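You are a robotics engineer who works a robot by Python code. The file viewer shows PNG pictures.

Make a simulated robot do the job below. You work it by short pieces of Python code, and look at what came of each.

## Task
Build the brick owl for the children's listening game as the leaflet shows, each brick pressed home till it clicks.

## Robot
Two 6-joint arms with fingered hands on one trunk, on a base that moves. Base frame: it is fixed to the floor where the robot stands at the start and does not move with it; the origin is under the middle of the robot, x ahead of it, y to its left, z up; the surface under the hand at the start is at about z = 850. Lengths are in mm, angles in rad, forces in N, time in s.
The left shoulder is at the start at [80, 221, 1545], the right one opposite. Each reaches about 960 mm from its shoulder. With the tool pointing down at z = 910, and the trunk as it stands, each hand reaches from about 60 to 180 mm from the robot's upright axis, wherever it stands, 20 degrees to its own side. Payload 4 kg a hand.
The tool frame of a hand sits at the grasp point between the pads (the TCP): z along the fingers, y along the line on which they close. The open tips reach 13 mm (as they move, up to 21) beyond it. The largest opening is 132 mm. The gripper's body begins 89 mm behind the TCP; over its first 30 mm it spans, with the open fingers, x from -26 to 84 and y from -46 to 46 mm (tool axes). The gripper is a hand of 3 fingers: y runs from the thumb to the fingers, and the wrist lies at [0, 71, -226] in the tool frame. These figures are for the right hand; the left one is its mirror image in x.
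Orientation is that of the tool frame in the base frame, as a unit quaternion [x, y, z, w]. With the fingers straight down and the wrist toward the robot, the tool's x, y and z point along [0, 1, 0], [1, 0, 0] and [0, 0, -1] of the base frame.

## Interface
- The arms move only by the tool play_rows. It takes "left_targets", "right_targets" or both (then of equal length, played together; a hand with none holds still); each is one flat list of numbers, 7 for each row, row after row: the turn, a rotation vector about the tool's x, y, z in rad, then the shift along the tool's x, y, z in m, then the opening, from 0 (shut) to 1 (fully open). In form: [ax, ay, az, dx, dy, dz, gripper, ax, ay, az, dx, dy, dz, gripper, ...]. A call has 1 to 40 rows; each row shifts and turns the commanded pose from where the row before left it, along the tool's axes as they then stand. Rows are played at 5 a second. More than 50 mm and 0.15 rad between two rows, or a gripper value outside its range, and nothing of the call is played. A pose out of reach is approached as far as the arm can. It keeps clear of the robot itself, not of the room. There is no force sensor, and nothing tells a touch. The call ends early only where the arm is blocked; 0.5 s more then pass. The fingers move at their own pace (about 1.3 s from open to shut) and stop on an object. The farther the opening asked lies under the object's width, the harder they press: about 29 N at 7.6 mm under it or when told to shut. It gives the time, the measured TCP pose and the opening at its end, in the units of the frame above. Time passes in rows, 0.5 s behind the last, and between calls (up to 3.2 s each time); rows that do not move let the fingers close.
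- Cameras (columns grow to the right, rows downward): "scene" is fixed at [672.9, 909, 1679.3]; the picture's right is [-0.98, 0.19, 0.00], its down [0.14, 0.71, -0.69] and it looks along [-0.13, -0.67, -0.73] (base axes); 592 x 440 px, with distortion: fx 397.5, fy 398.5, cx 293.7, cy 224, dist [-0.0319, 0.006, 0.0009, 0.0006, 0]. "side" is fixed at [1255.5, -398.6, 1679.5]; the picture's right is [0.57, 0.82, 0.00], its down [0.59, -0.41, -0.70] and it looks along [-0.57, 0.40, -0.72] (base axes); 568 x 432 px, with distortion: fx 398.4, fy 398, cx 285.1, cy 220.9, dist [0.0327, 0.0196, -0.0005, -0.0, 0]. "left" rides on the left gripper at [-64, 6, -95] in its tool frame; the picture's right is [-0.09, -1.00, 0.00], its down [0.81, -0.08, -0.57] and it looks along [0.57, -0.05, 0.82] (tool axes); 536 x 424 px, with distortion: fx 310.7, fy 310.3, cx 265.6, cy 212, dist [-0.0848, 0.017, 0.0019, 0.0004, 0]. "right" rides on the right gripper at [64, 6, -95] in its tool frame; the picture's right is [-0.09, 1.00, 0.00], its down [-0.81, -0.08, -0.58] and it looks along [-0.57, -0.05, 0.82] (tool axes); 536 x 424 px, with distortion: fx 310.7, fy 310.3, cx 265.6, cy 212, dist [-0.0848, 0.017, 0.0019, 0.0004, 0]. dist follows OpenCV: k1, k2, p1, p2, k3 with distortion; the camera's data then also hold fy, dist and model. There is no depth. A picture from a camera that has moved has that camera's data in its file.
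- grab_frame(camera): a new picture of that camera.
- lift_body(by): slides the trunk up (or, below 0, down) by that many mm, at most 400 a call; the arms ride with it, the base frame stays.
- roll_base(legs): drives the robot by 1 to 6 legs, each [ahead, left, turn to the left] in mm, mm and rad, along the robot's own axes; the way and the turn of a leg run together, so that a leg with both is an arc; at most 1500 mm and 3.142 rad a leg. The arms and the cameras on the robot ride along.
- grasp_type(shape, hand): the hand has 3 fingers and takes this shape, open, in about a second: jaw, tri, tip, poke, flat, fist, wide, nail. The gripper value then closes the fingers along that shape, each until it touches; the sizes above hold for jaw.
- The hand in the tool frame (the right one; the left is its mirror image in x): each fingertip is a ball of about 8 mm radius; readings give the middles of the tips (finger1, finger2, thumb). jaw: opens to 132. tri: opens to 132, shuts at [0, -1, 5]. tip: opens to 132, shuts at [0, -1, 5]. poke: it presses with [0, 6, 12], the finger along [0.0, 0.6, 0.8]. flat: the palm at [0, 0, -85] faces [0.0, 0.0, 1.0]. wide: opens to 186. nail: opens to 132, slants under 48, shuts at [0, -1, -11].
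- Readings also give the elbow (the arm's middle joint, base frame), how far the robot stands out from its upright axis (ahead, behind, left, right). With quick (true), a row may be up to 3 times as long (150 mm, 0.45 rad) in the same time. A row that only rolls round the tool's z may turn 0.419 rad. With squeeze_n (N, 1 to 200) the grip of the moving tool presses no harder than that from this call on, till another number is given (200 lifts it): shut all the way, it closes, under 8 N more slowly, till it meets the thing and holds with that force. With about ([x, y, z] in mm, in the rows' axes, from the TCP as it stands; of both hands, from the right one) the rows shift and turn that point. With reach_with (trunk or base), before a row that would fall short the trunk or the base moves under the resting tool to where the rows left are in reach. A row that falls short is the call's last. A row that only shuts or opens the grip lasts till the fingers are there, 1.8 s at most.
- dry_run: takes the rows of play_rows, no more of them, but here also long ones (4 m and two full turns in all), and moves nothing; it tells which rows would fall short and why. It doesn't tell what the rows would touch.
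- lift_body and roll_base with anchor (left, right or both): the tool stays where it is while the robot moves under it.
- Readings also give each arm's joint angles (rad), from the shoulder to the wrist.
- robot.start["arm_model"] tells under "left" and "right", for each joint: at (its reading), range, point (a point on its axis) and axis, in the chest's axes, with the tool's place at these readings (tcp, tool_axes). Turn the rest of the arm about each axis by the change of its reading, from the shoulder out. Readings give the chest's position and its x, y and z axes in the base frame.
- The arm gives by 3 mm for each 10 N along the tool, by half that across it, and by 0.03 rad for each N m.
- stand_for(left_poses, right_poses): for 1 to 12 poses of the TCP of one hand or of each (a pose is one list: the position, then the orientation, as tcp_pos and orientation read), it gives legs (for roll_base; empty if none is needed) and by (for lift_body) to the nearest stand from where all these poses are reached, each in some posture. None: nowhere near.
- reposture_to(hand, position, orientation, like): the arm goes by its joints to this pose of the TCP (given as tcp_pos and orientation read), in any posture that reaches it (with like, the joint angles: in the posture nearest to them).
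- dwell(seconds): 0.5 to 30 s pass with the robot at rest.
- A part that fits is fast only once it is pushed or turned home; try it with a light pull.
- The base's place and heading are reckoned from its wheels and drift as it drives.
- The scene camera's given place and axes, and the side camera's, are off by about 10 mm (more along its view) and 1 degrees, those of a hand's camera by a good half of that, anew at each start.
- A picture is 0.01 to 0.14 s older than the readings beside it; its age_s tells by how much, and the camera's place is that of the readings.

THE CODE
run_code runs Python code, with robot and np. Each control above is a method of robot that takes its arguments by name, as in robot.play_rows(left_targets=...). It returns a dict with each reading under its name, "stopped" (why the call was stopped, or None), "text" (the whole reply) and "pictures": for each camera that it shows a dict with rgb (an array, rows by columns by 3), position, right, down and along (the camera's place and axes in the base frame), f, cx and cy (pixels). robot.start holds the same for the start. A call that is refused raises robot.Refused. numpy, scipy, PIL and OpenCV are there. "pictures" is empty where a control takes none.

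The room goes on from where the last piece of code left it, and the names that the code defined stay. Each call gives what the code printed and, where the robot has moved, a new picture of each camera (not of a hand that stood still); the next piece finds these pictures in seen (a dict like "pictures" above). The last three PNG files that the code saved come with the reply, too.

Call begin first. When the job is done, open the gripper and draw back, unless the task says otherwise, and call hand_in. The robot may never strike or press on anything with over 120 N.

Request:
begin()

```text
The code runs in /workdir/runs/start0.
time_s: 0.0
left_tcp_pos: [369.8, 219.4, 987.1]
left_orientation: [0.685, 0.686, 0.175, 0.175]
left_gripper_width: 131.9
left_shape: jaw
left_fingertips: [[-12.3, 73.1, 5.3], [12.5, 73.9, 5.0], [0.4, -74.8, 4.2]]
left_joint angles: [0.0, -0.372, 0.0, 2.166, 0.0, -1.991, 0.0]
left_elbow: [-21.7, 222.0, 1180.9]
right_tcp_pos: [644.3, -163.2, 985.3]
right_orientation: [0.706, 0.708, -0.001, -0.001]
right_gripper_width: 131.9
right_shape: jaw
right_fingertips: [[12.1, 73.9, 4.7], [-11.9, 74.3, 5.3], [-0.4, -75.4, 4.1]]
right_joint angles: [-0.091, 0.876, 0.0, 0.447, 0.065, -2.018, 0.098]
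right_elbow: [389.7, -191.7, 1333.5]
trunk travel left (down, up): [-797.0, 43.0]
robot x, y, heading: [0.3, -1.4, 0.0]
stands out: [772.0, 290.0, 293.0, 298.0]
chest position: [3.5, 1.0, 1544.5]
chest axes: [[1.0, 0.0, -0.0023], [0.0, 1.0, -0.0002], [0.0023, 0.0002, 1.0]]
at 0 s; pictures: scene, right, left, side
```

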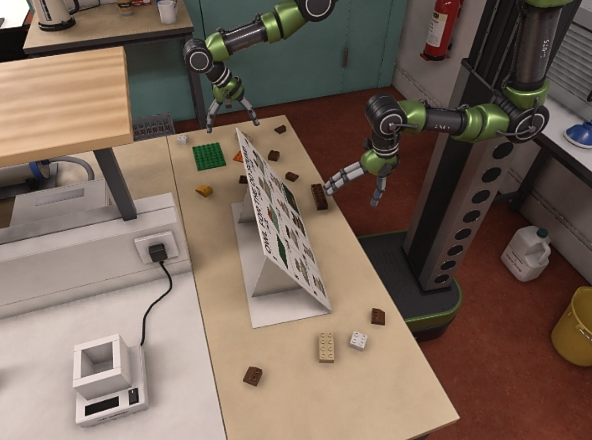

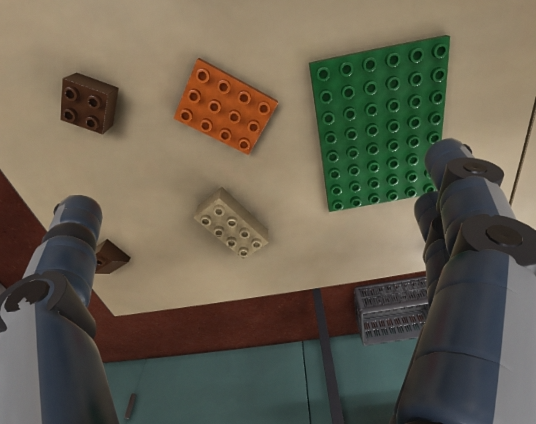

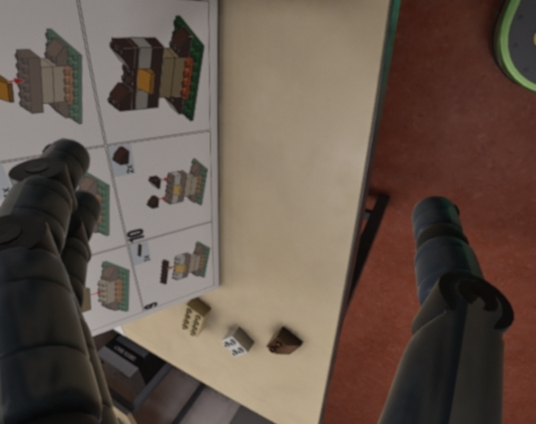

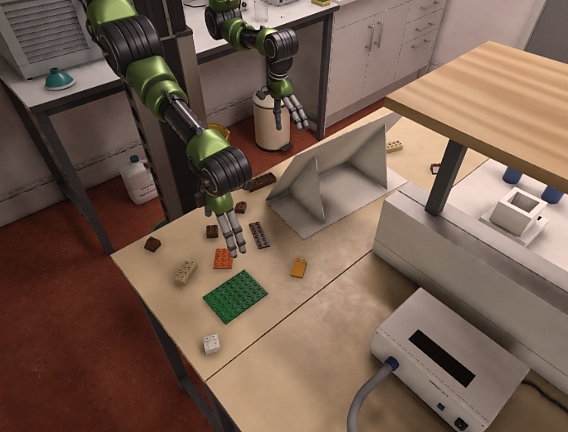

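```python
import numpy as np, cv2, json
from PIL import Image
s=robot.start
print(s.keys())
for k,v in s.items():
    if k not in('pictures','text'): print(k,v)
for c,p in s['pictures'].items():
    print(c,{k:(v if k!='rgb' else v.shape) for k,v in p.items()})
def save(img,name,scale=1):
    im=Image.fromarray(img)
    if scale!=1: im=im.resize((int(im.width*scale),int(im.height*scale)),Image.LANCZOS)
    im.save(name)
save(s['pictures']['scene']['rgb'],'a.png',2.5)
save(s['pictures']['side']['rgb'],'b.png',2.5)
import os; print(os.listdir('.'))
```

```text
dict_keys(['stopped', 'text', 'time_s', 'left_tcp_pos', 'left_orientation', 'left_gripper_width', 'left_shape', 'left_fingertips', 'left_joint angles', 'left_elbow', 'right_tcp_pos', 'right_orientation', 'right_gripper_width', 'right_shape', 'right_fingertips', 'right_joint angles', 'right_elbow', 'trunk travel left (down, up)', 'robot x, y, heading', 'stands out', 'chest position', 'chest axes', 'pictures', 'arm_model'])
stopped None
time_s 0.0
left_tcp_pos [369.8, 219.4, 987.1]
left_orientation [0.685, 0.686, 0.175, 0.175]
left_gripper_width 131.9
left_shape jaw
left_fingertips [[-12.3, 73.1, 5.3], [12.5, 73.9, 5.0], [0.4, -74.8, 4.2]]
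left_joint angles [0.0, -0.372, 0.0, 2.166, 0.0, -1.991, 0.0]
left_elbow [-21.7, 222.0, 1180.9]
right_tcp_pos [644.3, -163.2, 985.3]
right_orientation [0.706, 0.708, -0.001, -0.001]
right_gripper_width 131.9
right_shape jaw
right_fingertips [[12.1, 73.9, 4.7], [-11.9, 74.3, 5.3], [-0.4, -75.4, 4.1]]
right_joint angles [-0.091, 0.876, 0.0, 0.447, 0.065, -2.018, 0.098]
right_elbow [389.7, -191.7, 1333.5]
trunk travel left (down, up) [-797.0, 43.0]
robot x, y, heading [0.3, -1.4, 0.0]
stands out [772.0, 290.0, 293.0, 298.0]
chest position [3.5, 1.0, 1544.5]
chest axes [[1.0, 0.0, -0.0023], [0.0, 1.0, -0.0002], [0.0023, 0.0002, 1.0]]
arm_model {'left': {'at': [0.0, -0.37106, 0.0, 2.16526, 0.0, -1.9909, -0.00017], 'range': [[-1.8675, 1.8675], [-1.15192, 2.16421], [0.0, 0.0], [0.03491, 2.56563], [-2.86234, 2.86234], [-2.00713, 2.00713], [-3.00197, 3.00197]], 'point': [[76.2, 220.5, 104.0], [76.4, 220.6, 0.4], [35.8, 220.6, -104.6], [-23.4, 220.6, -363.1], [91.8, 220.6, -375.6], [318.5, 220.6, -323.5], [304.9, 220.6, -392.2]], 'axis': [[-0.0023, -0.0002, 1.0], [0.0001, -1.0, -0.0002], [0.0, 0.0, 0.0], [0.0001, -1.0, -0.0002], [-0.9746, 0.0, -0.2239], [0.0001, -1.0, -0.0002], [0.1932, -0.0002, 0.9812]], 'slides': [False, False, False, False, False, False, False], 'tcp': [365.4, 220.7, -555.2], 'tool_axes': [[0.0001, 1.0, 0.0002], [0.8758, -0.0002, 0.4827], [0.4827, 0.0001, -0.8758]]}, 'right': {'at': [-0.09041, 0.87668, 0.0, 0.44628, 0.06423, -2.01725, 0.09721], 'range': [[-1.8675, 1.8675], [-1.15192, 2.16421], [0.0, 0.0], [0.03491, 2.56563], [-2.86234, 2.86234], [-2.00713, 2.00713], [-3.00197, 3.00197]], 'point': [[76.2, -221.1, 103.9], [76.4, -221.1, 0.3], [162.7, -213.3, -71.5], [388.1, -192.9, -209.7], [484.6, -184.1, -273.1], [709.3, -163.8, -329.7], [664.5, -163.8, -383.4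]], 'axis': [[0.0023, 0.0002, -1.0], [0.0902, -0.9959, 0.0], [0.0, 0.0, 0.0], [0.0902, -0.9959, 0.0], [0.966, 0.0875, -0.2431], [0.0745, -0.9953, -0.0622], [-0.6403, 0.0001, -0.7682]], 'slides': [False, False, False, False, False, False, False], 'tcp': [639.4, -163.7, -555.5], 'tool_axes': [[0.0001, 1.0, 0.0], [1.0, -0.0001, 0.0033], [0.0033, 0.0, -1.0]]}}
scene {'position': array([ 672.9,  909. , 1679.3]), 'right': array([-0.9826,  0.1856,  0.    ]), 'down': array([ 0.1351,  0.7149, -0.686 ]), 'along': array([-0.1273, -0.6741, -0.7276]), 'f': 397.5, 'cx': 293.7, 'cy': 224.0, 'fy': 398.5, 'dist': array([-0.0319,  0.006 ,  0.0009,  0.0006,  0.    ]), 'model': 'radial', 'age_s': 0.083, 'rgb': (440, 592, 3)}
right {'position': array([ 650.9,  -99.9, 1080.3]), 'right': array([ 0.9958, -0.0912, -0.0013]), 'down': array([-0.0739, -0.8154,  0.5742]), 'along': array([-0.0535, -0.5717, -0.8187]), 'f': 310.7, 'cx': 265.6, 'cy': 212.0, 'fy': 310.3, 'dist': array([-0.0848,  0.017 ,  0.0019,  0.0004,  0.    ]), 'model': 'radial', 'age_s': 0.031, 'rgb': (424, 536, 3)}
left {'position': array([ 330.5,  156.7, 1072.9]), 'right': array([-0.874 , -0.0924, -0.4771]), 'down': array([-0.3418,  0.8148,  0.4683]), 'along': array([ 0.3454,  0.5723, -0.7437]), 'f': 310.7, 'cx': 265.6, 'cy': 212.0, 'fy': 310.3, 'dist': array([-0.0848,  0.017 ,  0.0019,  0.0004,  0.    ]), 'model': 'radial', 'age_s': 0.033, 'rgb': (424, 536, 3)}
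side {'position': array([1255.5, -398.6, 1679.5]), 'right': array([0.5747, 0.8183, 0.    ]), 'down': array([ 0.5859, -0.4115, -0.6982]), 'along': array([-0.5713,  0.4013, -0.7159]), 'f': 398.4, 'cx': 285.1, 'cy': 220.9, 'fy': 398.0, 'dist': array([ 0.0327,  0.0196, -0.0005, -0.    ,  0.    ]), 'model': 'radial', 'age_s': 0.053, 'rgb': (432, 568, 3)}
['now.json', '.link', '.new', 'a.png', '.mark', '.shown', 'printed.txt', 'pics', 'b.png']
at 0 s; pictures: a.png, b.png
```

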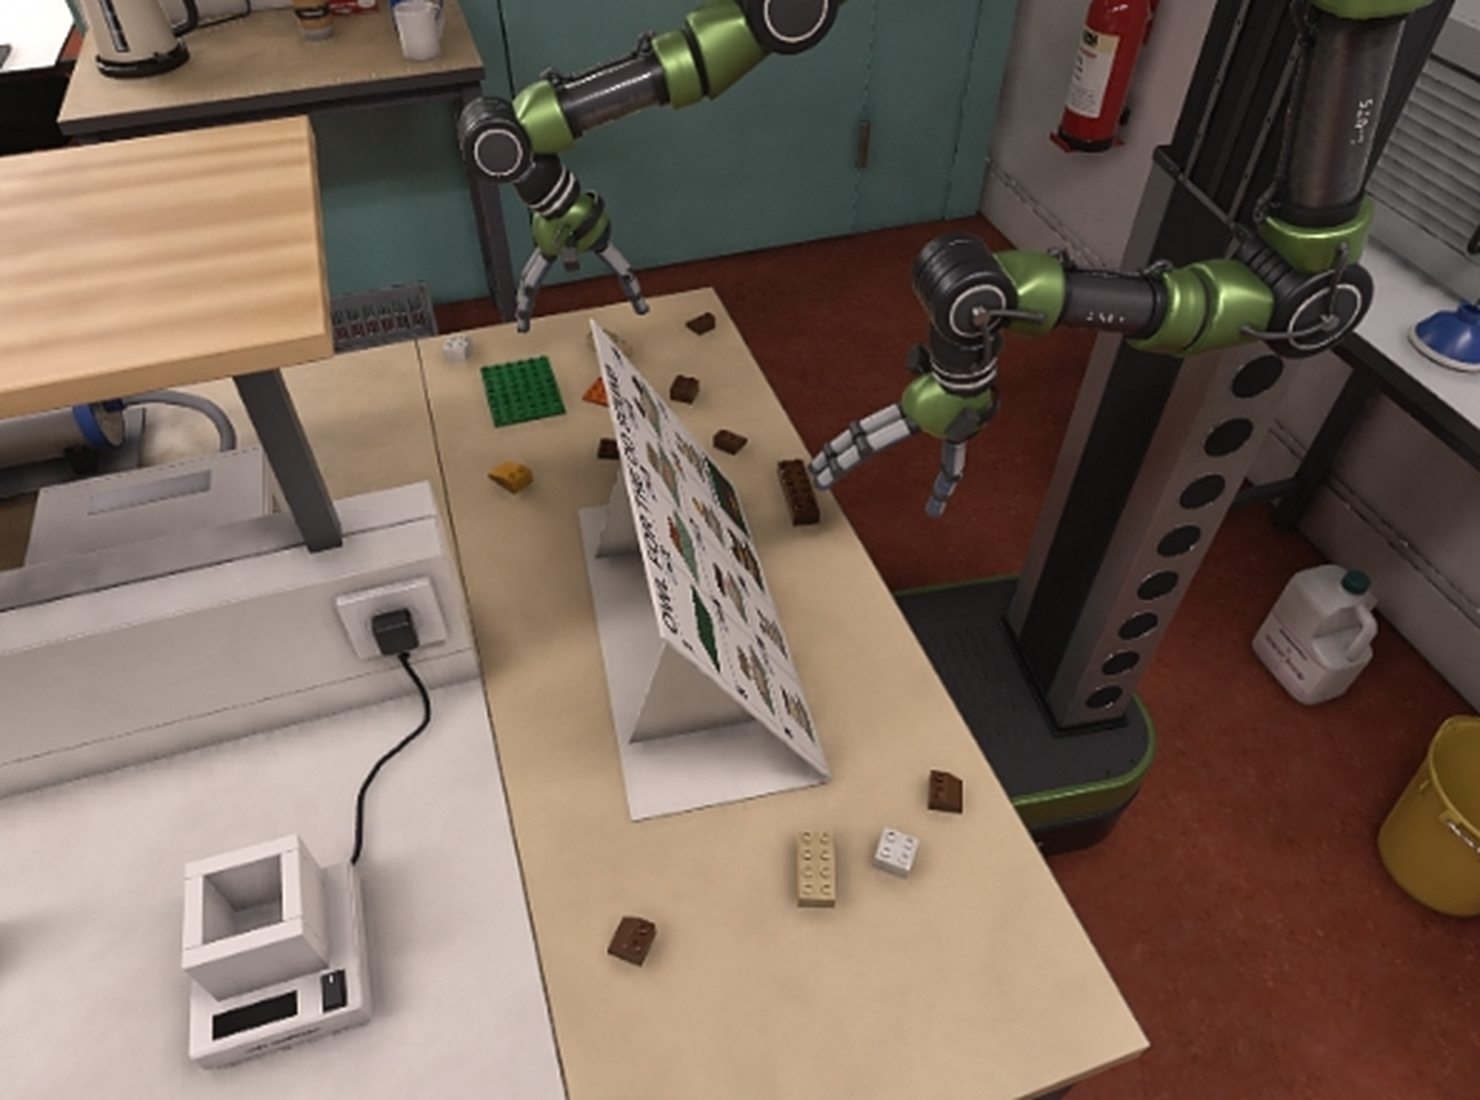

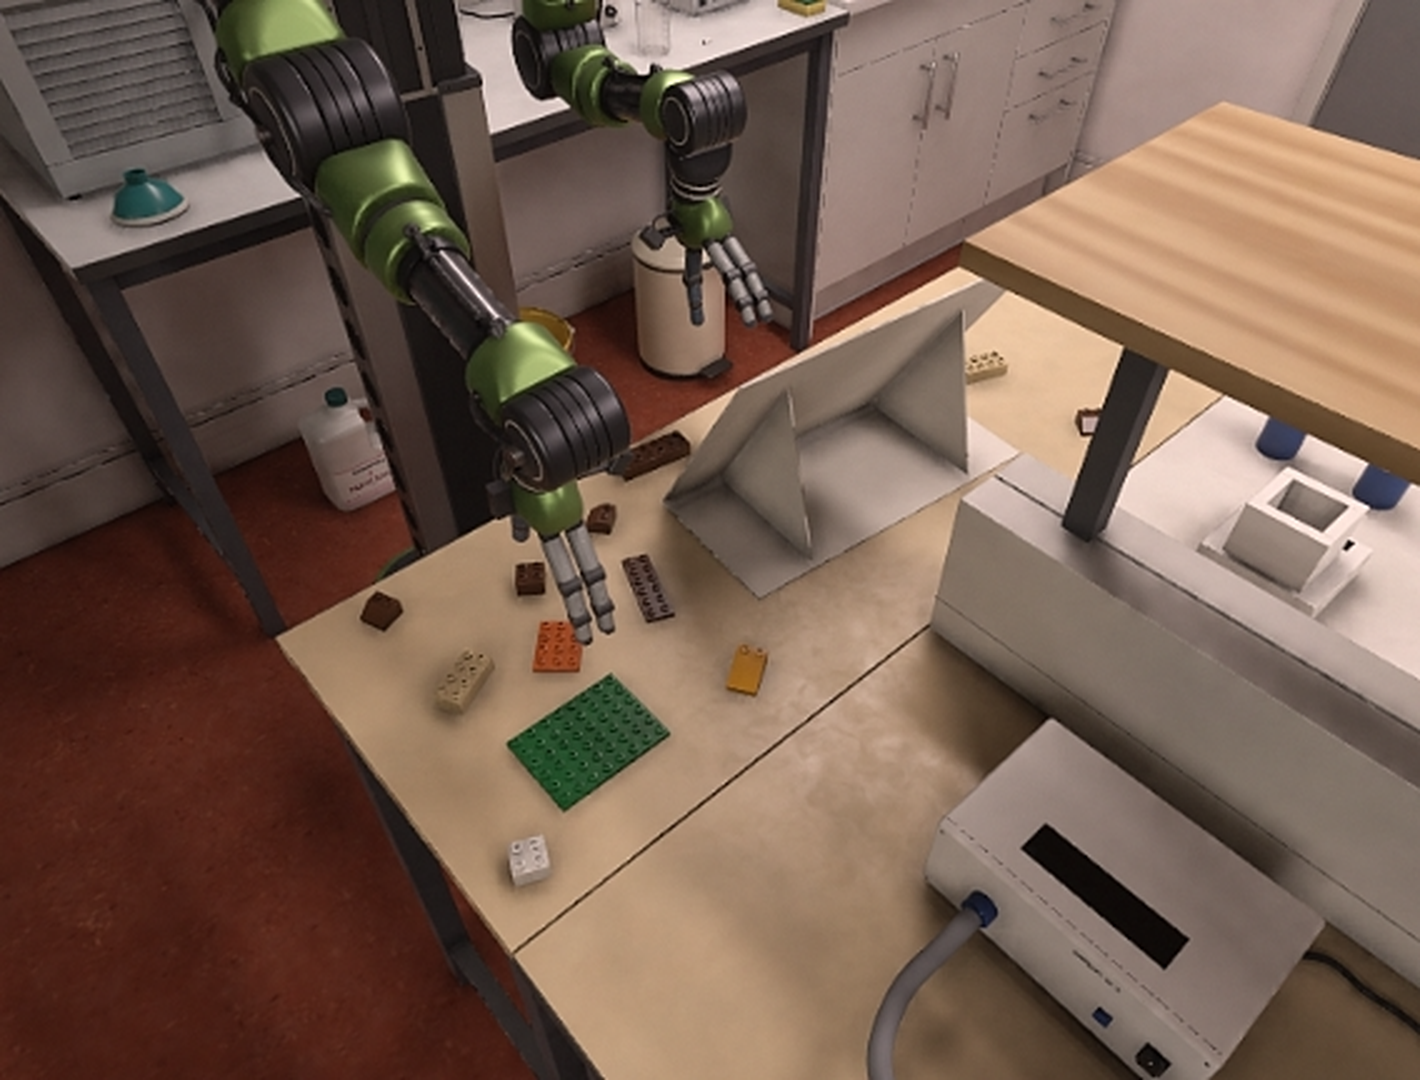

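```python
from scipy.spatial.transform import Rotation as Rot
np.set_printoptions(precision=2,suppress=True,linewidth=150)
def Kof(p): return np.array([[p['f'],0,p['cx']],[0,p.get('fy',p['f']),p['cy']],[0,0,1.]])
def Rcam(p):
    R=np.array([p['right'],p['down'],p['along']]).T
    u,_,vt=np.linalg.svd(R); return u@vt
def ray(p,uv):
    n=cv2.undistortPoints(np.array(uv,float).reshape(-1,1,2),Kof(p),np.array(p['dist'])).reshape(-1,2)
    d=np.c_[n,np.ones(len(n))]@Rcam(p).T
    return d/np.linalg.norm(d,axis=1)[:,None]
def onz(p,uv,z):
    d=ray(p,uv); o=np.array(p['position'])
    return o+d*((z-o[2])/d[:,2])[:,None]
def proj(p,P):
    P=np.array(P,float).reshape(-1,3)
    c=(P-p['position'])@Rcam(p)
    uv,_=cv2.projectPoints(c,np.zeros(3),np.zeros(3),Kof(p),np.array(p['dist']))
    return uv.reshape(-1,2)
def tri(ps,uvs):
    A=np.zeros((3,3));b=np.zeros(3)
    for p,uv in zip(ps,uvs):
        d=ray(p,uv)[0];M=np.eye(3)-np.outer(d,d);A+=M;b+=M@p['position']
    return np.linalg.solve(A,b)
P0=s['pictures']
sc,sd=P0['scene'],P0['side']
for n,uv in dict(lf_bl=(830,778),back_l=(635,820),back_r=(580,510),tan=(816,870),white=(897,855),br1=(945,792),br2=(632,942),tc1=(1148,1047),tc2=(712,289),br6=(798,495),sl=(730,442),b22=(684,390),sl2=(701,323),yel=(511,477),wh=(456,348),green=(523,391)).items():
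    print(n,onz(sc,np.array(uv)/2.5,855))
for n,uv in dict(lf_br=(665,498),back_r=(760,597),back_l=(1018,455),tc2=(277,636),tc3=(513,955),br6=(655,455),sl=(601,520),b22=(530,580),sl2=(381,611),yel=(748,672),wh=(529,862),green=(588,741),tan=(464,682),orange=(557,647),plate=(648,589)).items():
    print(n,onz(sd,np.array(uv)/2.5,855))
print('top left',tri([sc,sd],[np.array((662,638))/2.5,np.array((1005,280))/2.5]))
print('top right',tri([sc,sd],[np.array((592,320))/2.5,np.array((750,385))/2.5]))
```

```text
lf_bl [[492.15 439.89 855.  ]]
back_l [[678.71 449.33 855.  ]]
back_r [[695.03  30.24 855.  ]]
tan [[527.42 527.45 855.  ]]
white [[452.9  527.15 855.  ]]
br1 [[390.01 474.59 855.  ]]
br2 [[694.78 561.49 855.  ]]
tc1 [[306.51 721.23 855.  ]]
tc2 [[ 456.2  -423.21  855.  ]]
br6 [[432.45  53.26 855.  ]]
sl [[495.47 -59.9  855.  ]]
b22 [[ 537.   -179.12  855.  ]]
sl2 [[ 487.95 -334.58  855.  ]]
yel [[774.58 -44.89 855.  ]]
wh [[ 843.59 -338.79  855.  ]]
green [[ 752.84 -218.32  855.  ]]
lf_br [[488.24  69.06 855.  ]]
back_r [[684.32  66.53 855.  ]]
back_l [[679.28 480.93 855.  ]]
tc2 [[ 433.52 -386.52  855.  ]]
tc3 [[ 883.03 -338.32  855.  ]]
br6 [[413.01 102.99 855.  ]]
sl [[476.85 -14.67 855.  ]]
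b22 [[ 515.15 -129.71  855.  ]]
sl2 [[ 463.13 -283.64  855.  ]]
yel [[760.23  -6.17 855.  ]]
wh [[ 817.55 -289.5   855.  ]]
green [[ 738.14 -183.77  855.  ]]
tan [[ 603.19 -251.54  855.  ]]
orange [[ 617.52 -151.68  855.  ]]
plate [[602.93 -28.55 855.  ]]
top left [ 635.77  434.85 1095.98]
top right [ 657.19   60.61 1131.15]
at 0 s; pictures: none, as the robot has not moved
```

```python
from scipy.optimize import least_squares
AM=s['arm_model']
state=dict(s)
def upd(r):
    for k,v in r.items():
        if k not in('pictures','text'): state[k]=v
    return r
IDX=[0,1,3,4,5,6]
def fk_chest(h,q,pts=False):
    m=AM[h]; R=np.eye(3); t=np.zeros(3); PP=[]
    for i in IDX:
        a=np.array(m['axis'][i]);a=a/np.linalg.norm(a);p=np.array(m['point'][i])
        PP.append(R@p+t)
        Ri=Rot.from_rotvec(a*(q[i]-m['at'][i])).as_matrix()
        t=R@(p-Ri@p)+t; R=R@Ri
    T=np.array(m['tool_axes']).T;u,_,vt=np.linalg.svd(T);T=u@vt
    if pts: return R@np.array(m['tcp'])+t,R@T,np.array(PP)
    return R@np.array(m['tcp'])+t,R@T
def chest(off=(0,0,0)):
    return np.array(state['chest position'])+off,np.array(state['chest axes']).T
def fk(h,q,off=(0,0,0)):
    c,C=chest(off);p,R=fk_chest(h,q);return C@p+c,C@R
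def ik(h,p,R,q0=None,off=(0,0,0)):
    if q0 is None:q0=state[h+'_joint angles']
    rg=np.array(AM[h]['range'])[IDX]
    def full(x):
        q=np.zeros(7);q[IDX]=x;return q
    def f(x):
        pp,RR=fk(h,full(x),off)
        return np.r_[(pp-p),200*Rot.from_matrix(RR@R.T).as_rotvec()]
    x0=np.clip(np.array(q0)[IDX],rg[:,0]+1e-3,rg[:,1]-1e-3)
    r=least_squares(f,x0,bounds=(rg[:,0],rg[:,1]),max_nfev=60)
    return full(r.x),np.linalg.norm(r.fun)
def ik_all(h,p,R,off=(0,0,0),n=12):
    rg=np.array(AM[h]['range']);out=[];rs=np.random.RandomState(0)
    for i in range(n):
        q0=state[h+'_joint angles'] if i==0 else rg[:,0]+(rg[:,1]-rg[:,0])*rs.rand(7)
        q,e=ik(h,p,R,q0,off)
        if e<1 and not any(np.abs(q-o).max()<.05 for o in out): out.append(q)
    return out
def pose(h): return np.array(state[h+'_tcp_pos']),Rot.from_quat(state[h+'_orientation']).as_matrix()
CAM={}
for h in('left','right'):
    p,R=pose(h);c=P0[h]
    CAM[h]=(R.T@(c['position']-p),R.T@Rcam(c))
    print(h,CAM[h][0],CAM[h][1].T, fk(h,state[h+'_joint angles'])[0],p)
def look_pose(h,target,direction,dist,roll):
    z=np.array(direction,float);z/=np.linalg.norm(z)
    x=np.cross(z,[0,0,1.]) if abs(z[2])<.99 else np.array([0,-1.,0]);x/=np.linalg.norm(x);y=np.cross(z,x)
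    Rc=np.c_[x,y,z]@Rot.from_rotvec([0,0,roll]).as_matrix()
    pc=np.array(target)-z*dist
    R=Rc@CAM[h][1].T
    return pc-R@CAM[h][0],R
LC=np.array([568,250,980.]);LD=np.array([.85,0,-.53])
for h in('left','right'):
  for roll in np.arange(-180,180,45):
    p,R=look_pose(h,LC,LD,270,np.radians(roll))
    print(h,roll,p,R[:,2],ik_all(h,p,R,n=5))
```

```text
left [-62.68   6.55 -94.16] [[-0.09 -1.   -0.  ]
 [ 0.82 -0.07 -0.57]
 [ 0.57 -0.05  0.82]] [367.22 221.6  988.43] [369.8 219.4 987.1]
right [ 63.28   6.51 -95.02] [[-0.09  1.   -0.  ]
 [-0.82 -0.08 -0.57]
 [-0.57 -0.05  0.82]] [ 641.28 -162.4   987.42] [ 644.3 -163.2  985.3]
left -180 [ 433.67  250.79 1060.78] [ 0.39 -0.   -0.92] [array([-0.16, -0.28,  0.  ,  2.24, -0.76, -1.59, -1.52]), array([-0.16, -0.28,  0.  ,  2.24,  2.38,  1.59,  1.62])]
left -135 [ 434.36  252.34 1061.89] [ 0.48  0.41 -0.78] [array([-0.46, -0.38,  0.  ,  2.1 , -1.33, -1.34, -1.64]), array([-0.46, -0.38,  0.  ,  2.1 ,  1.82,  1.34,  1.51])]
left -90 [ 435.42  252.52 1063.6 ] [ 0.69  0.57 -0.43] [array([-0.53, -0.5 ,  0.  ,  1.91, -1.92, -1.01, -1.64]), array([-0.53, -0.5 ,  0.  ,  1.91,  1.23,  1.01,  1.5 ])]
left -45 [ 436.25  251.23 1064.91] [ 0.91  0.41 -0.09] [array([-0.07, -0.59,  0.  ,  1.78, -0.18,  0.67,  2.24])]
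left 0 [ 436.34  249.21 1065.07] [1.   0.   0.05] [array([ 0.64, -0.51,  0.  ,  1.78,  1.63, -1.34, -0.42]), array([ 0.64, -0.51,  0.  ,  1.78, -1.52,  1.34,  2.72])]
left 45 [ 435.66  247.66 1063.97] [ 0.91 -0.41 -0.09] [array([ 0.75, -0.37,  0.  ,  1.91,  1.04, -1.71, -0.68]), array([ 0.75, -0.37,  0.  ,  1.91, -2.1 ,  1.71,  2.47])]
left 90 [ 434.59  247.48 1062.25] [ 0.69 -0.57 -0.43] [array([ 0.57, -0.27,  0.  ,  2.09,  0.48, -1.82, -0.98]), array([ 0.57, -0.27,  0.  ,  2.09, -2.66,  1.82,  2.16])]
left 135 [ 433.77  248.77 1060.94] [ 0.48 -0.41 -0.78] [array([ 0.24, -0.24,  0.  ,  2.24, -0.13, -1.78, -1.29])]
right -180 [ 434.6   249.33 1060.29] [ 0.39 -0.   -0.92] []
right -135 [ 434.73  251.26 1060.5 ] [ 0.48  0.4  -0.78] [array([-1.02,  0.37,  0.  ,  1.51, -0.26, -1.93, -0.08])]
right -90 [ 435.54  252.45 1061.8 ] [ 0.69  0.57 -0.43] [array([-0.98,  0.11,  0.  ,  1.71,  0.03, -1.35,  0.45])]
right -45 [ 436.56  252.21 1063.44] [ 0.91  0.41 -0.09] [array([-1.08, -0.  ,  0.  ,  1.57, -0.14, -0.53,  1.18])]
right 0 [ 437.19  250.67 1064.45] [1.   0.   0.05] [array([-1.25,  0.17,  0.  ,  1.15,  1.22,  0.6 ,  0.32]), array([-1.25,  0.17,  0.  ,  1.15, -1.92, -0.6 , -2.82])]
right 45 [ 437.06  248.74 1064.24] [ 0.91 -0.4  -0.09] [array([-1.33,  0.69,  0.  ,  0.25,  1.09,  1.41,  1.23]), array([-1.33,  0.7 ,  0.  ,  0.23, -2.05, -1.41, -1.91])]
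right 90 [ 436.25  247.55 1062.94] [ 0.7  -0.57 -0.43] []
right 135 [ 435.23  247.79 1061.31] [ 0.48 -0.41 -0.78] []
at 0 s; pictures: none, as the robot has not moved
```

```python
for h,sg in(('left',-1),('right',1)):
    CAM[h]=(np.array([64.*sg,6,-95]),CAM[h][1])
cmd={h:pose(h) for h in('left','right')}
grip={'left':1.,'right':1.}
def mkrows(p0,R0,p1,R1,g,step=30,astep=0.12,n=None):
    rv=Rot.from_matrix(R0.T@R1).as_rotvec()
    if n is None: n=max(1,int(np.ceil(max(np.linalg.norm(p1-p0)/step,np.linalg.norm(rv)/astep))))
    rows=[];R=R0.copy();dR=Rot.from_rotvec(rv/n).as_matrix()
    for i in range(n):
        d=R.T@((p1-p0)/n)/1000
        rows.append(list(rv/n)+list(d)+[g]);R=R@dR
    return rows
def play(h,rows,**kw):
    r=None
    for i in range(0,len(rows),40):
        flat=[float(x) for row in rows[i:i+40] for x in row]
        r=upd(robot.play_rows(**{h+'_targets':flat},**kw))
        if r['stopped']: print('STOPPED',r['stopped']);break
    return r
def move(h,p=None,R=None,g=None,step=30,astep=0.12,n=None,hold=0,verbose=True,**kw):
    p0,R0=cmd[h]
    p=p0 if p is None else np.array(p,float); R=R0 if R is None else R
    if g is not None: grip[h]=g
    rows=mkrows(p0,R0,p,R,grip[h],step,astep,n)+[[0]*6+[grip[h]]]*hold
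    r=play(h,rows,**kw)
    cmd[h]=(p.copy(),R.copy())
    pm,Rm=pose(h)
    if verbose: print(h,'at',pm,'err',pm-p,'rot err',np.round(Rot.from_matrix(Rm@R.T).as_rotvec(),4).tolist(),'w',state[h+'_gripper_width'],'t',state['time_s'])
    if r['stopped']: cmd[h]=pose(h)
    return r
def grab(c):
    r=robot.grab_frame(camera=c);upd(r);return r['pictures'][c]
p,R=look_pose('left',LC,LD,270,np.radians(180))
r=move('left',p,R)
print(r['text'])
L1=grab('left')
save(np.ascontiguousarray(L1['rgb'][::-1,::-1]),'a.png',3)
```

```text
left at [377.4 224.7 996.4] err [-57.77 -25.42 -64.11] rot err [-0.6263, -0.0734, 1.2797] w 131.9 t 1.8
time_s: 1.8
left_tcp_pos: [377.4, 224.7, 996.4]
left_orientation: [0.762, 0.598, 0.191, 0.156]
left_gripper_width: 131.9
left_shape: jaw
left_fingertips: [[-12.3, 73.1, 5.3], [12.5, 73.9, 5.0], [0.4, -74.8, 4.2]]
left_joint angles: [-0.045, -0.351, 0.0, 2.175, -0.152, -2.009, -0.209]
left_elbow: [-14.6, 225.1, 1178.8]
left hand out of reach, approached as far as the arm can: row 3 (row 3: joint 5 at its end (1 is at the shoulder); short by 9.0 mm and 0.122 rad)
right_tcp_pos: [644.2, -163.6, 985.0]
right_orientation: [0.706, 0.708, -0.001, -0.001]
right_gripper_width: 131.9
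right_shape: jaw
right_fingertips: [[12.1, 73.9, 4.7], [-11.9, 74.3, 5.3], [-0.4, -75.4, 4.1]]
right_joint angles: [-0.089, 0.88, 0.0, 0.44, 0.063, -2.014, 0.096]
right_elbow: [390.8, -192.5, 1334.1]
left joints allow a turn about the tool's z of: [2.618, 0.0]
trunk travel left (down, up): [-797.0, 43.0]
robot x, y, heading: [0.3, -1.4, 0.0]
stands out: [773.0, 290.0, 296.0, 298.0]
chest position: [3.5, 1.0, 1544.5]
chest axes: [[1.0, 0.0, -0.0023], [0.0, 1.0, -0.0002], [0.0023, 0.0002, 1.0]]
at 2 s; pictures: scene, left, side, a.png
```

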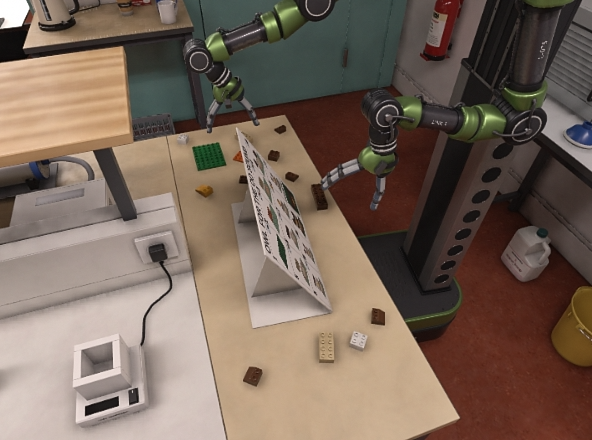

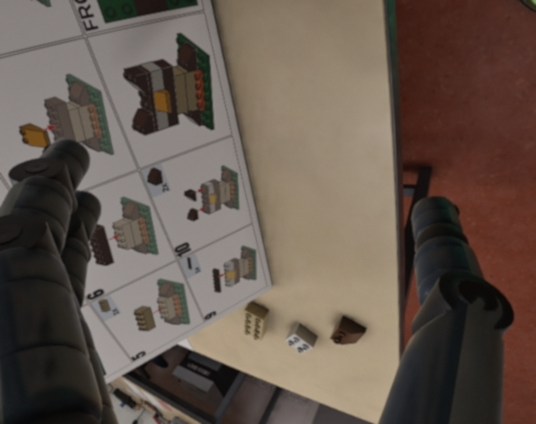

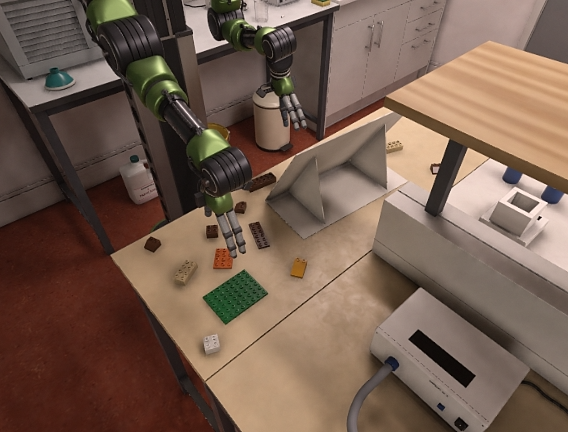

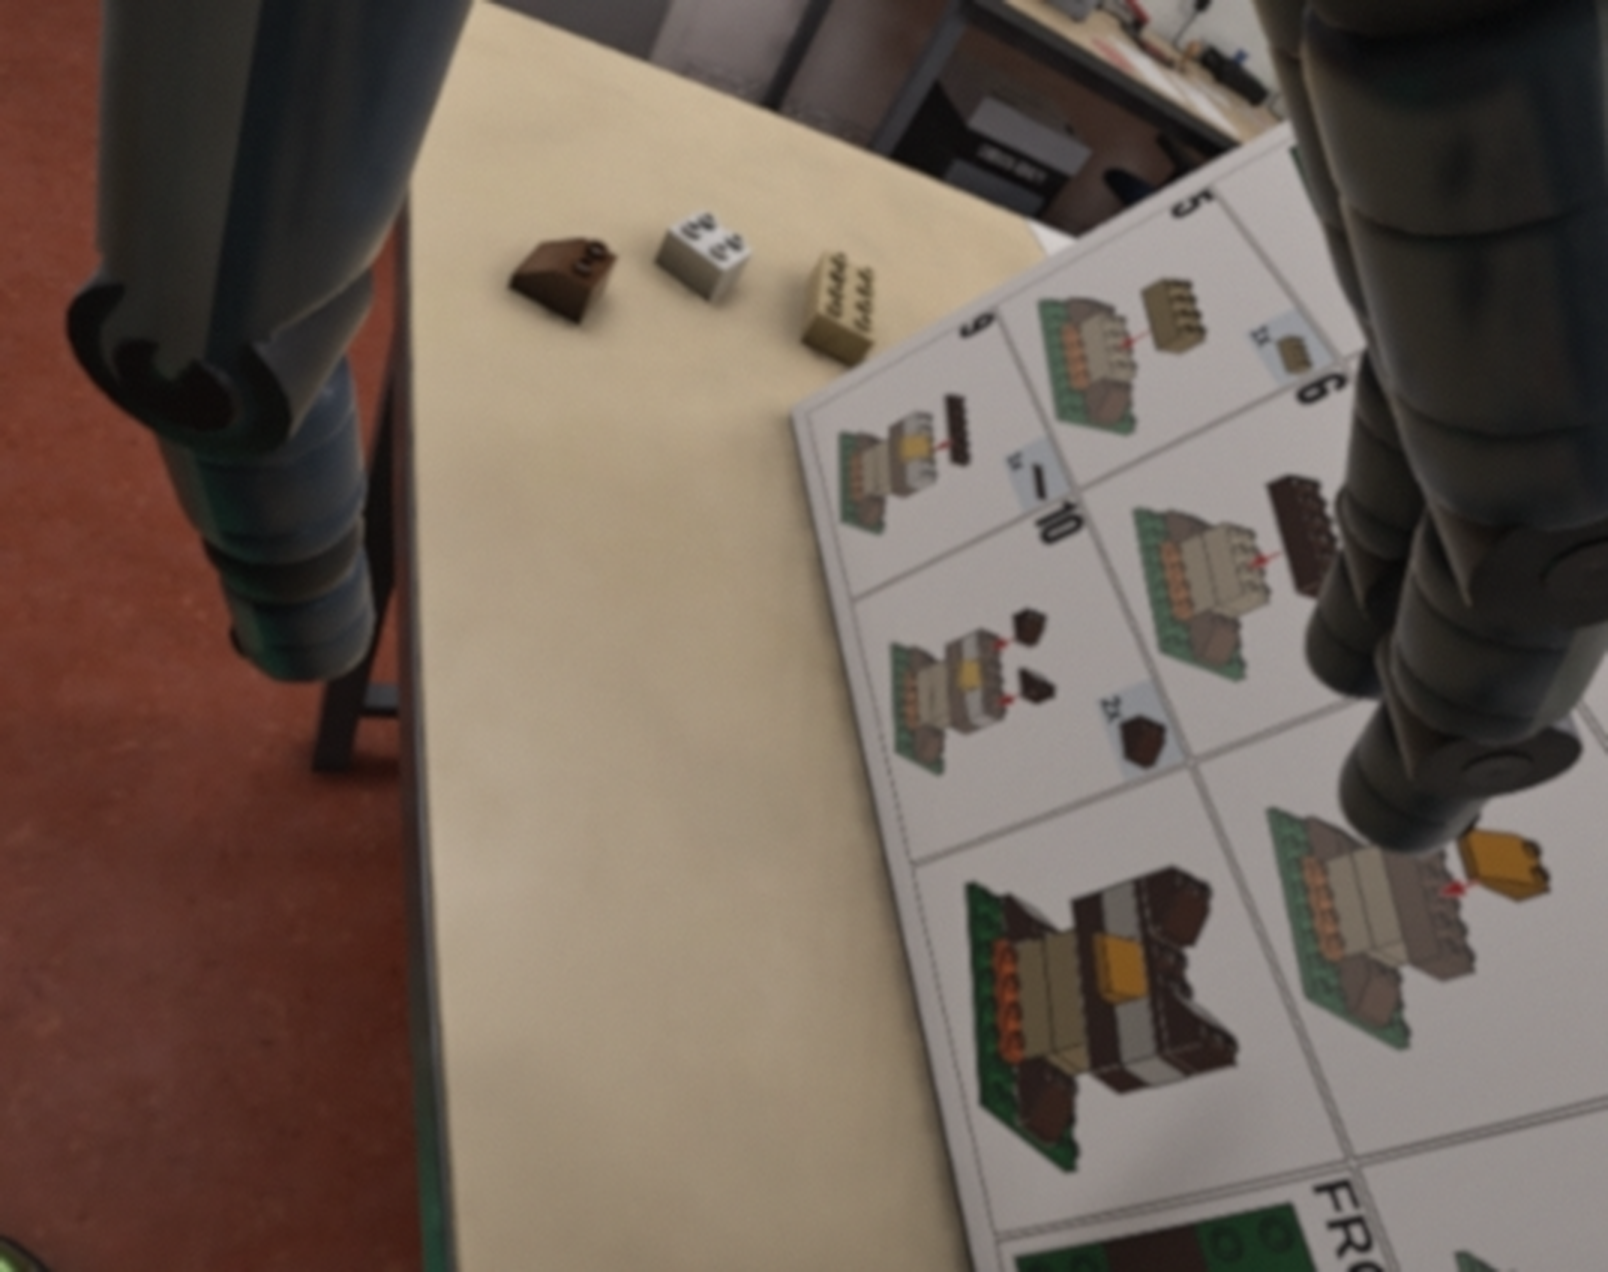

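```python
def sync(h): cmd[h]=pose(h)
def jpath(h,p,R,q1=None,step=35,astep=0.12):
    q0=np.array(state[h+'_joint angles']);p0,R0=cmd[h]
    if q1 is None:
        q1,e=ik(h,p,R)
        assert e<1,('no ik',e,q1)
    pa,Ra=fk(h,q0);pb,Rb=fk(h,q1)
    da=p0-pa;db=np.array(p)-pb
    ra=Rot.from_matrix(R0@Ra.T).as_rotvec();rb=Rot.from_matrix(R@Rb.T).as_rotvec()
    def at(t):
        pp,RR=fk(h,q0+(q1-q0)*t)
        return pp+da*(1-t)+db*t,Rot.from_rotvec(ra*(1-t)+rb*t).as_matrix()@RR
    n=1
    while True:
        W=[at(t) for t in np.linspace(0,1,n+1)]
        if all(np.linalg.norm(b[0]-a[0])<=step and Rot.from_matrix(a[1].T@b[1]).magnitude()<=astep for a,b in zip(W,W[1:])):break
        n+=1
    return W,q1
def jmove(h,p,R,q1=None,g=None,zmin=None,dry=False,**kw):
    W,q1=jpath(h,p,R,q1,**kw)
    PP=np.array([w[0] for w in W])
    if dry or zmin is None: print('path n',len(W),'min',PP.min(0),'max',PP.max(0),'q1',q1)
    if zmin is not None: assert PP[:,2].min()>=zmin,PP[:,2].min()
    if dry: return W
    if g is not None: grip[h]=g
    rows=[]
    for a,b in zip(W,W[1:]): rows+=mkrows(a[0],a[1],b[0],b[1],grip[h],n=1)
    r=play(h,rows)
    cmd[h]=(np.array(p,float),R.copy())
    pm,Rm=pose(h)
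    print(h,'at',pm,'err',pm-p,'rot err',np.round(Rot.from_matrix(Rm@R.T).as_rotvec(),4).tolist(),'t',state['time_s'])
    chk(h,r)
    return r
def chk(h,r):
    bad=[l for l in r['text'].split('\n') if 'out of reach' in l or 'blocked' in l or 'short' in l]
    if bad or r['stopped']:
        print('!!',bad,r['stopped']); sync(h); raise RuntimeError('short')
_move=move
def move(h,*a,**k):
    r=_move(h,*a,**k);chk(h,r);return r
sync('left')
p,R=look_pose('left',LC,LD,270,np.radians(180))
r=jmove('left',p,R)
L1=grab('left')
save(np.ascontiguousarray(L1['rgb'][::-1,::-1]),'a.png',3)
```

```text
path n 14 min [377.4 222.5 996.4] max [ 435.17  250.12 1060.51] q1 [-0.16 -0.28  0.    2.23 -0.76 -1.59 -1.52]
left at [ 437.2  249.7 1059.2] err [ 2.03 -0.42 -1.31] rot err [-0.0037, 0.0003, -0.0014] t 4.9
at 5 s; pictures: scene, left, side, a.png
```

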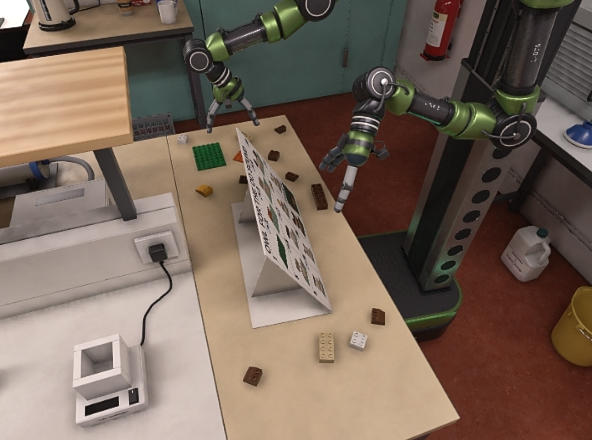

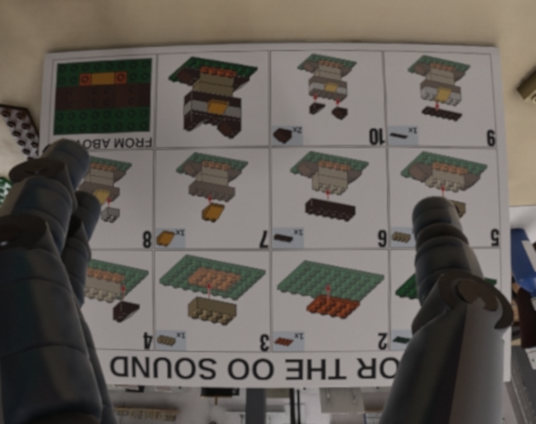

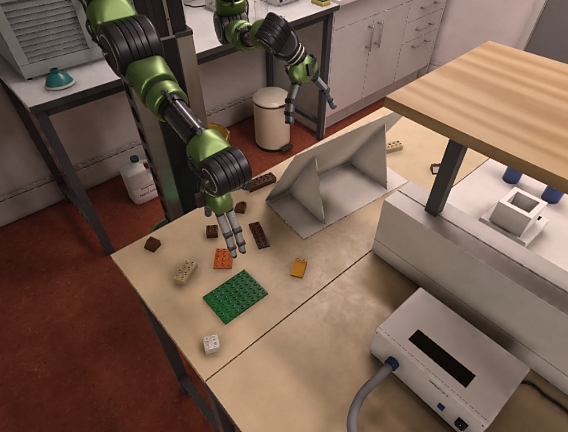

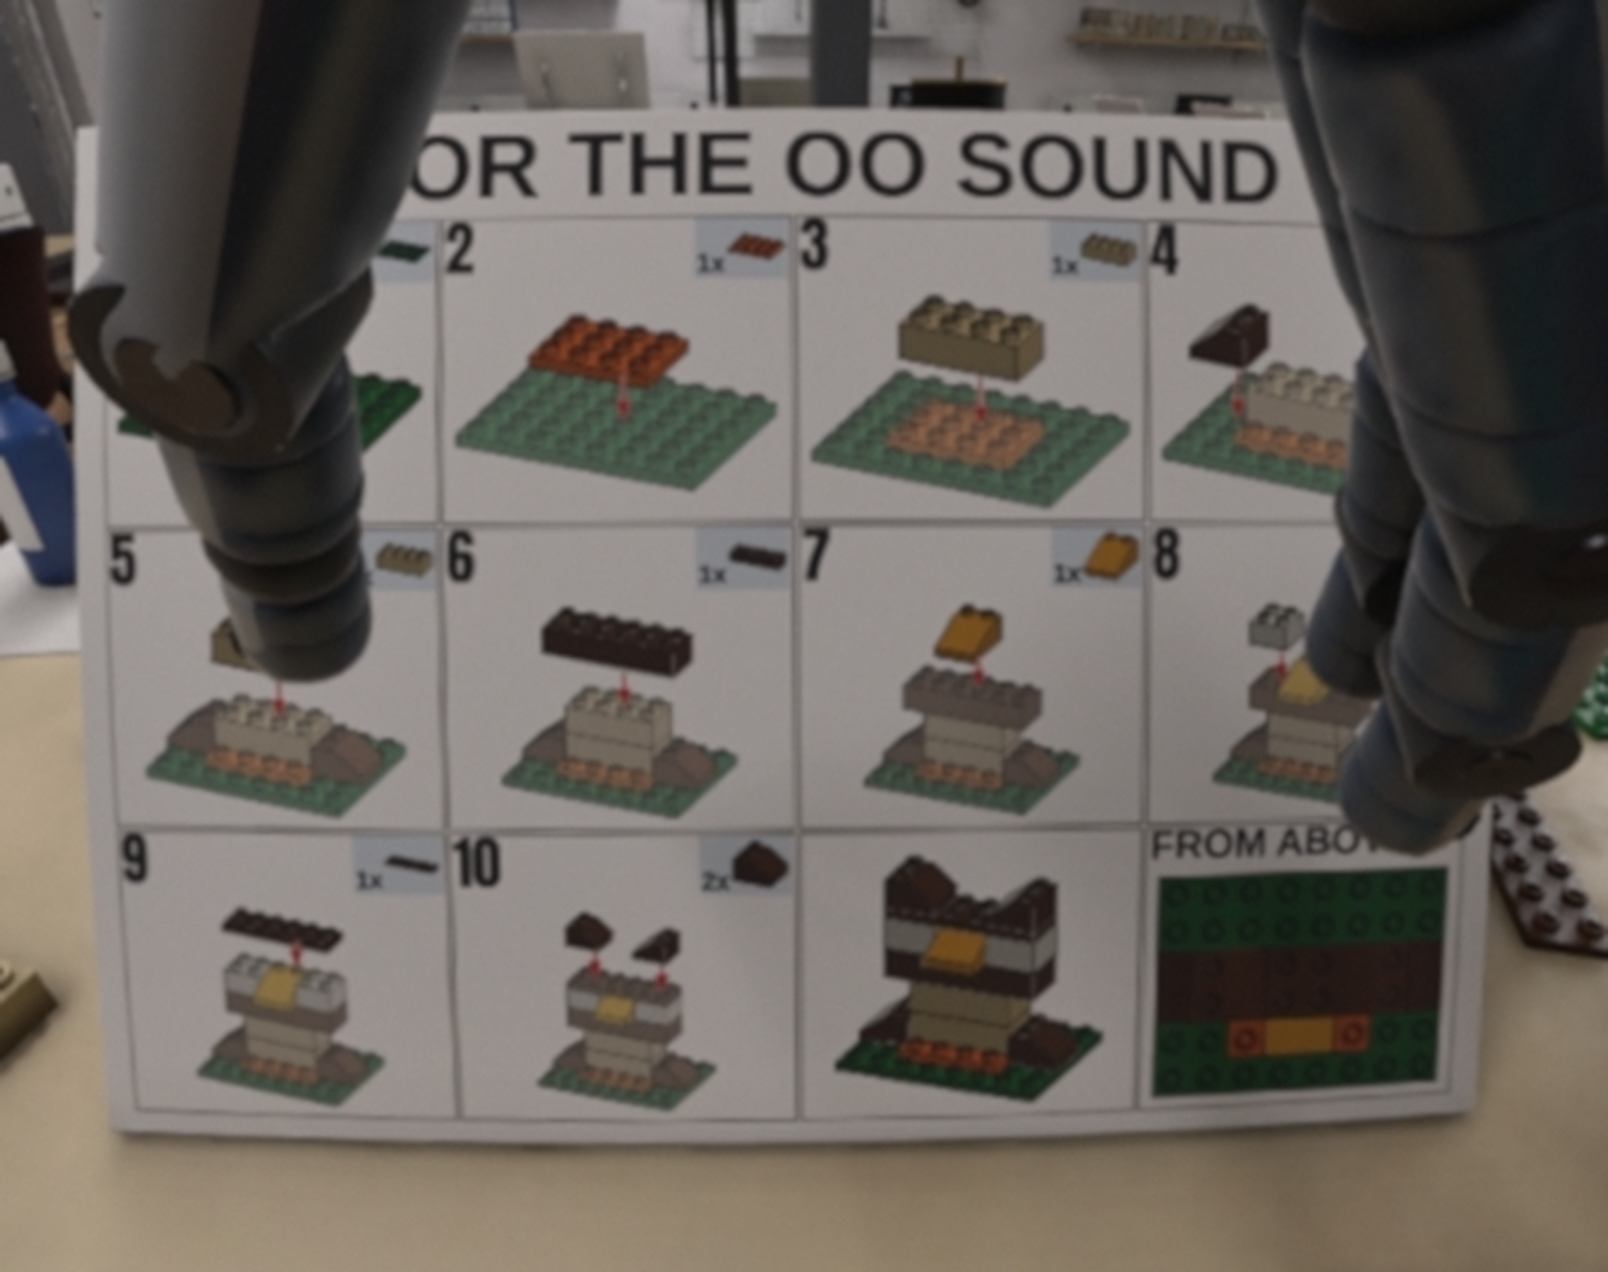

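```python
def unflip(uv,k=3): 
    uv=np.array(uv,float).reshape(-1,2); return np.c_[535-((uv[:,0]+.5)/k-.5),423-((uv[:,1]+.5)/k-.5)]
print(onz(L1,unflip([(115,1130),(1475,1110),(795,1137)]),853))
print(tri([L1,sc],[unflip((78,128)),np.array((662,638))/2.5]))
print(tri([L1,sc],[unflip((115,1130)),np.array((830,778))/2.5]))
```

```text
[[485.08 460.31 853.  ]
 [492.37  42.17 853.  ]
 [490.04 253.54 853.  ]]
[ 637.38  459.19 1114.92]
[487.05 448.92 863.25]
at 5 s; pictures: none, as the robot has not moved
```

```python
BL=np.array([485.1,460.3,853]);U=np.array([7.3,-418.1,0]);U/=np.linalg.norm(U)
V=np.array([152.3,-1.1,261.9]);V-=U*(V@U);V/=np.linalg.norm(V);N=np.cross(U,V);print(N)
def rect(p,O,U,V,u0,u1,v0,v1,k):
    us=np.arange(u0,u1,1/k);vs=np.arange(v1,v0,-1/k)
    uu,vv=np.meshgrid(us,vs)
    P=O+uu[...,None]*U+vv[...,None]*V
    m=proj(p,P.reshape(-1,3)).reshape(*uu.shape,2).astype(np.float32)
    return cv2.remap(p['rgb'],m[...,0],m[...,1],cv2.INTER_CUBIC)
LP={}
order=[(2,0),(2,1),(2,2),(2,3),(1,3),(1,2),(1,1),(1,0),(0,0),(0,1),(0,2),(0,3)]
plan=[]
for (i,j) in order:
    tg=BL+U*(60+100*j)+V*([52,138,225][i]+12)
    p,R=look_pose('left',tg,-N,180,np.pi)
    q,e=ik('left',p,R);print(i,j,p,e,q);plan.append((i,j,p,R,e))
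```

```text
[-0.86 -0.02  0.5 ]
2 0 [ 547.8   401.51 1089.02] 4.697472621736044e-13 [ 0.28  0.06  0.    1.97 -0.55 -1.39 -1.85]
2 1 [ 549.54  301.52 1089.02] 2.6645166543292744e-11 [ 0.02  0.03  0.    2.01 -0.69 -1.54 -1.67]
2 2 [ 551.29  201.54 1089.02] 1.594008054443983e-13 [-0.24  0.06  0.    1.97 -0.8  -1.69 -1.49]
2 3 [ 553.03  101.55 1089.02] 2.0870598817347247e-13 [-0.47  0.15  0.    1.86 -0.87 -1.84 -1.33]
1 3 [ 509.32  100.79 1013.8 ] 3.654524563276113e-13 [-0.53  0.01  0.    1.81 -0.85 -1.75 -1.14]
1 2 [ 507.57  200.77 1013.8 ] 2.6742033302631167e-13 [-0.28 -0.1   0.    1.92 -0.8  -1.57 -1.32]
1 1 [ 505.82  300.76 1013.8 ] 1.7108558965014572e-13 [ 0.02 -0.14  0.    1.96 -0.71 -1.37 -1.53]
1 0 [ 504.08  400.74 1013.8 ] 4.1061015889314154e-13 [ 0.32 -0.1   0.    1.92 -0.57 -1.2  -1.77]
0 0 [460.86 399.99 939.45] 4.828304622424484e-13 [ 0.36 -0.21  0.    1.81 -0.61 -0.99 -1.67]
0 1 [462.61 300.   939.45] 4.806565200925562e-13 [ 0.02 -0.26  0.    1.85 -0.75 -1.2  -1.37]
0 2 [464.35 200.02 939.45] 1.9365654829177705e-13 [-0.32 -0.21  0.    1.81 -0.82 -1.45 -1.12]
0 3 [466.1  100.03 939.45] 9.152483184525361e-12 [-0.59 -0.09  0.    1.7  -0.84 -1.65 -0.94]
at 5 s; pictures: none, as the robot has not moved
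```

```python
for (i,j,p,R,e) in plan:
    move('left',p,R,hold=1,verbose=False)
    LP[i,j]=grab('left')
move('left',[400,250,1030])
for i in range(3):
    tiles=[rect(LP[i,j],BL,U,V,60+100*j-58,60+100*j+58,[52,138,225][i]-52,[52,138,225][i]+52,7) for j in range(4)]
    tiles=[t[:725,:810] for t in tiles]
    im=np.vstack([np.hstack(tiles[:2]),np.hstack(tiles[2:])])
    im=np.clip(255*(im/200.)**0.75,0,255).astype(np.uint8)
    save(im,f'row{2-i}.png')
```

```text
left at [ 399.4  249.4 1026.6] err [-0.6 -0.6 -3.4] rot err [-0.0016, 0.0023, -0.0064] w 131.9 t 24.2
at 24 s; pictures: scene, left, side, row2.png, row1.png, row0.png
```

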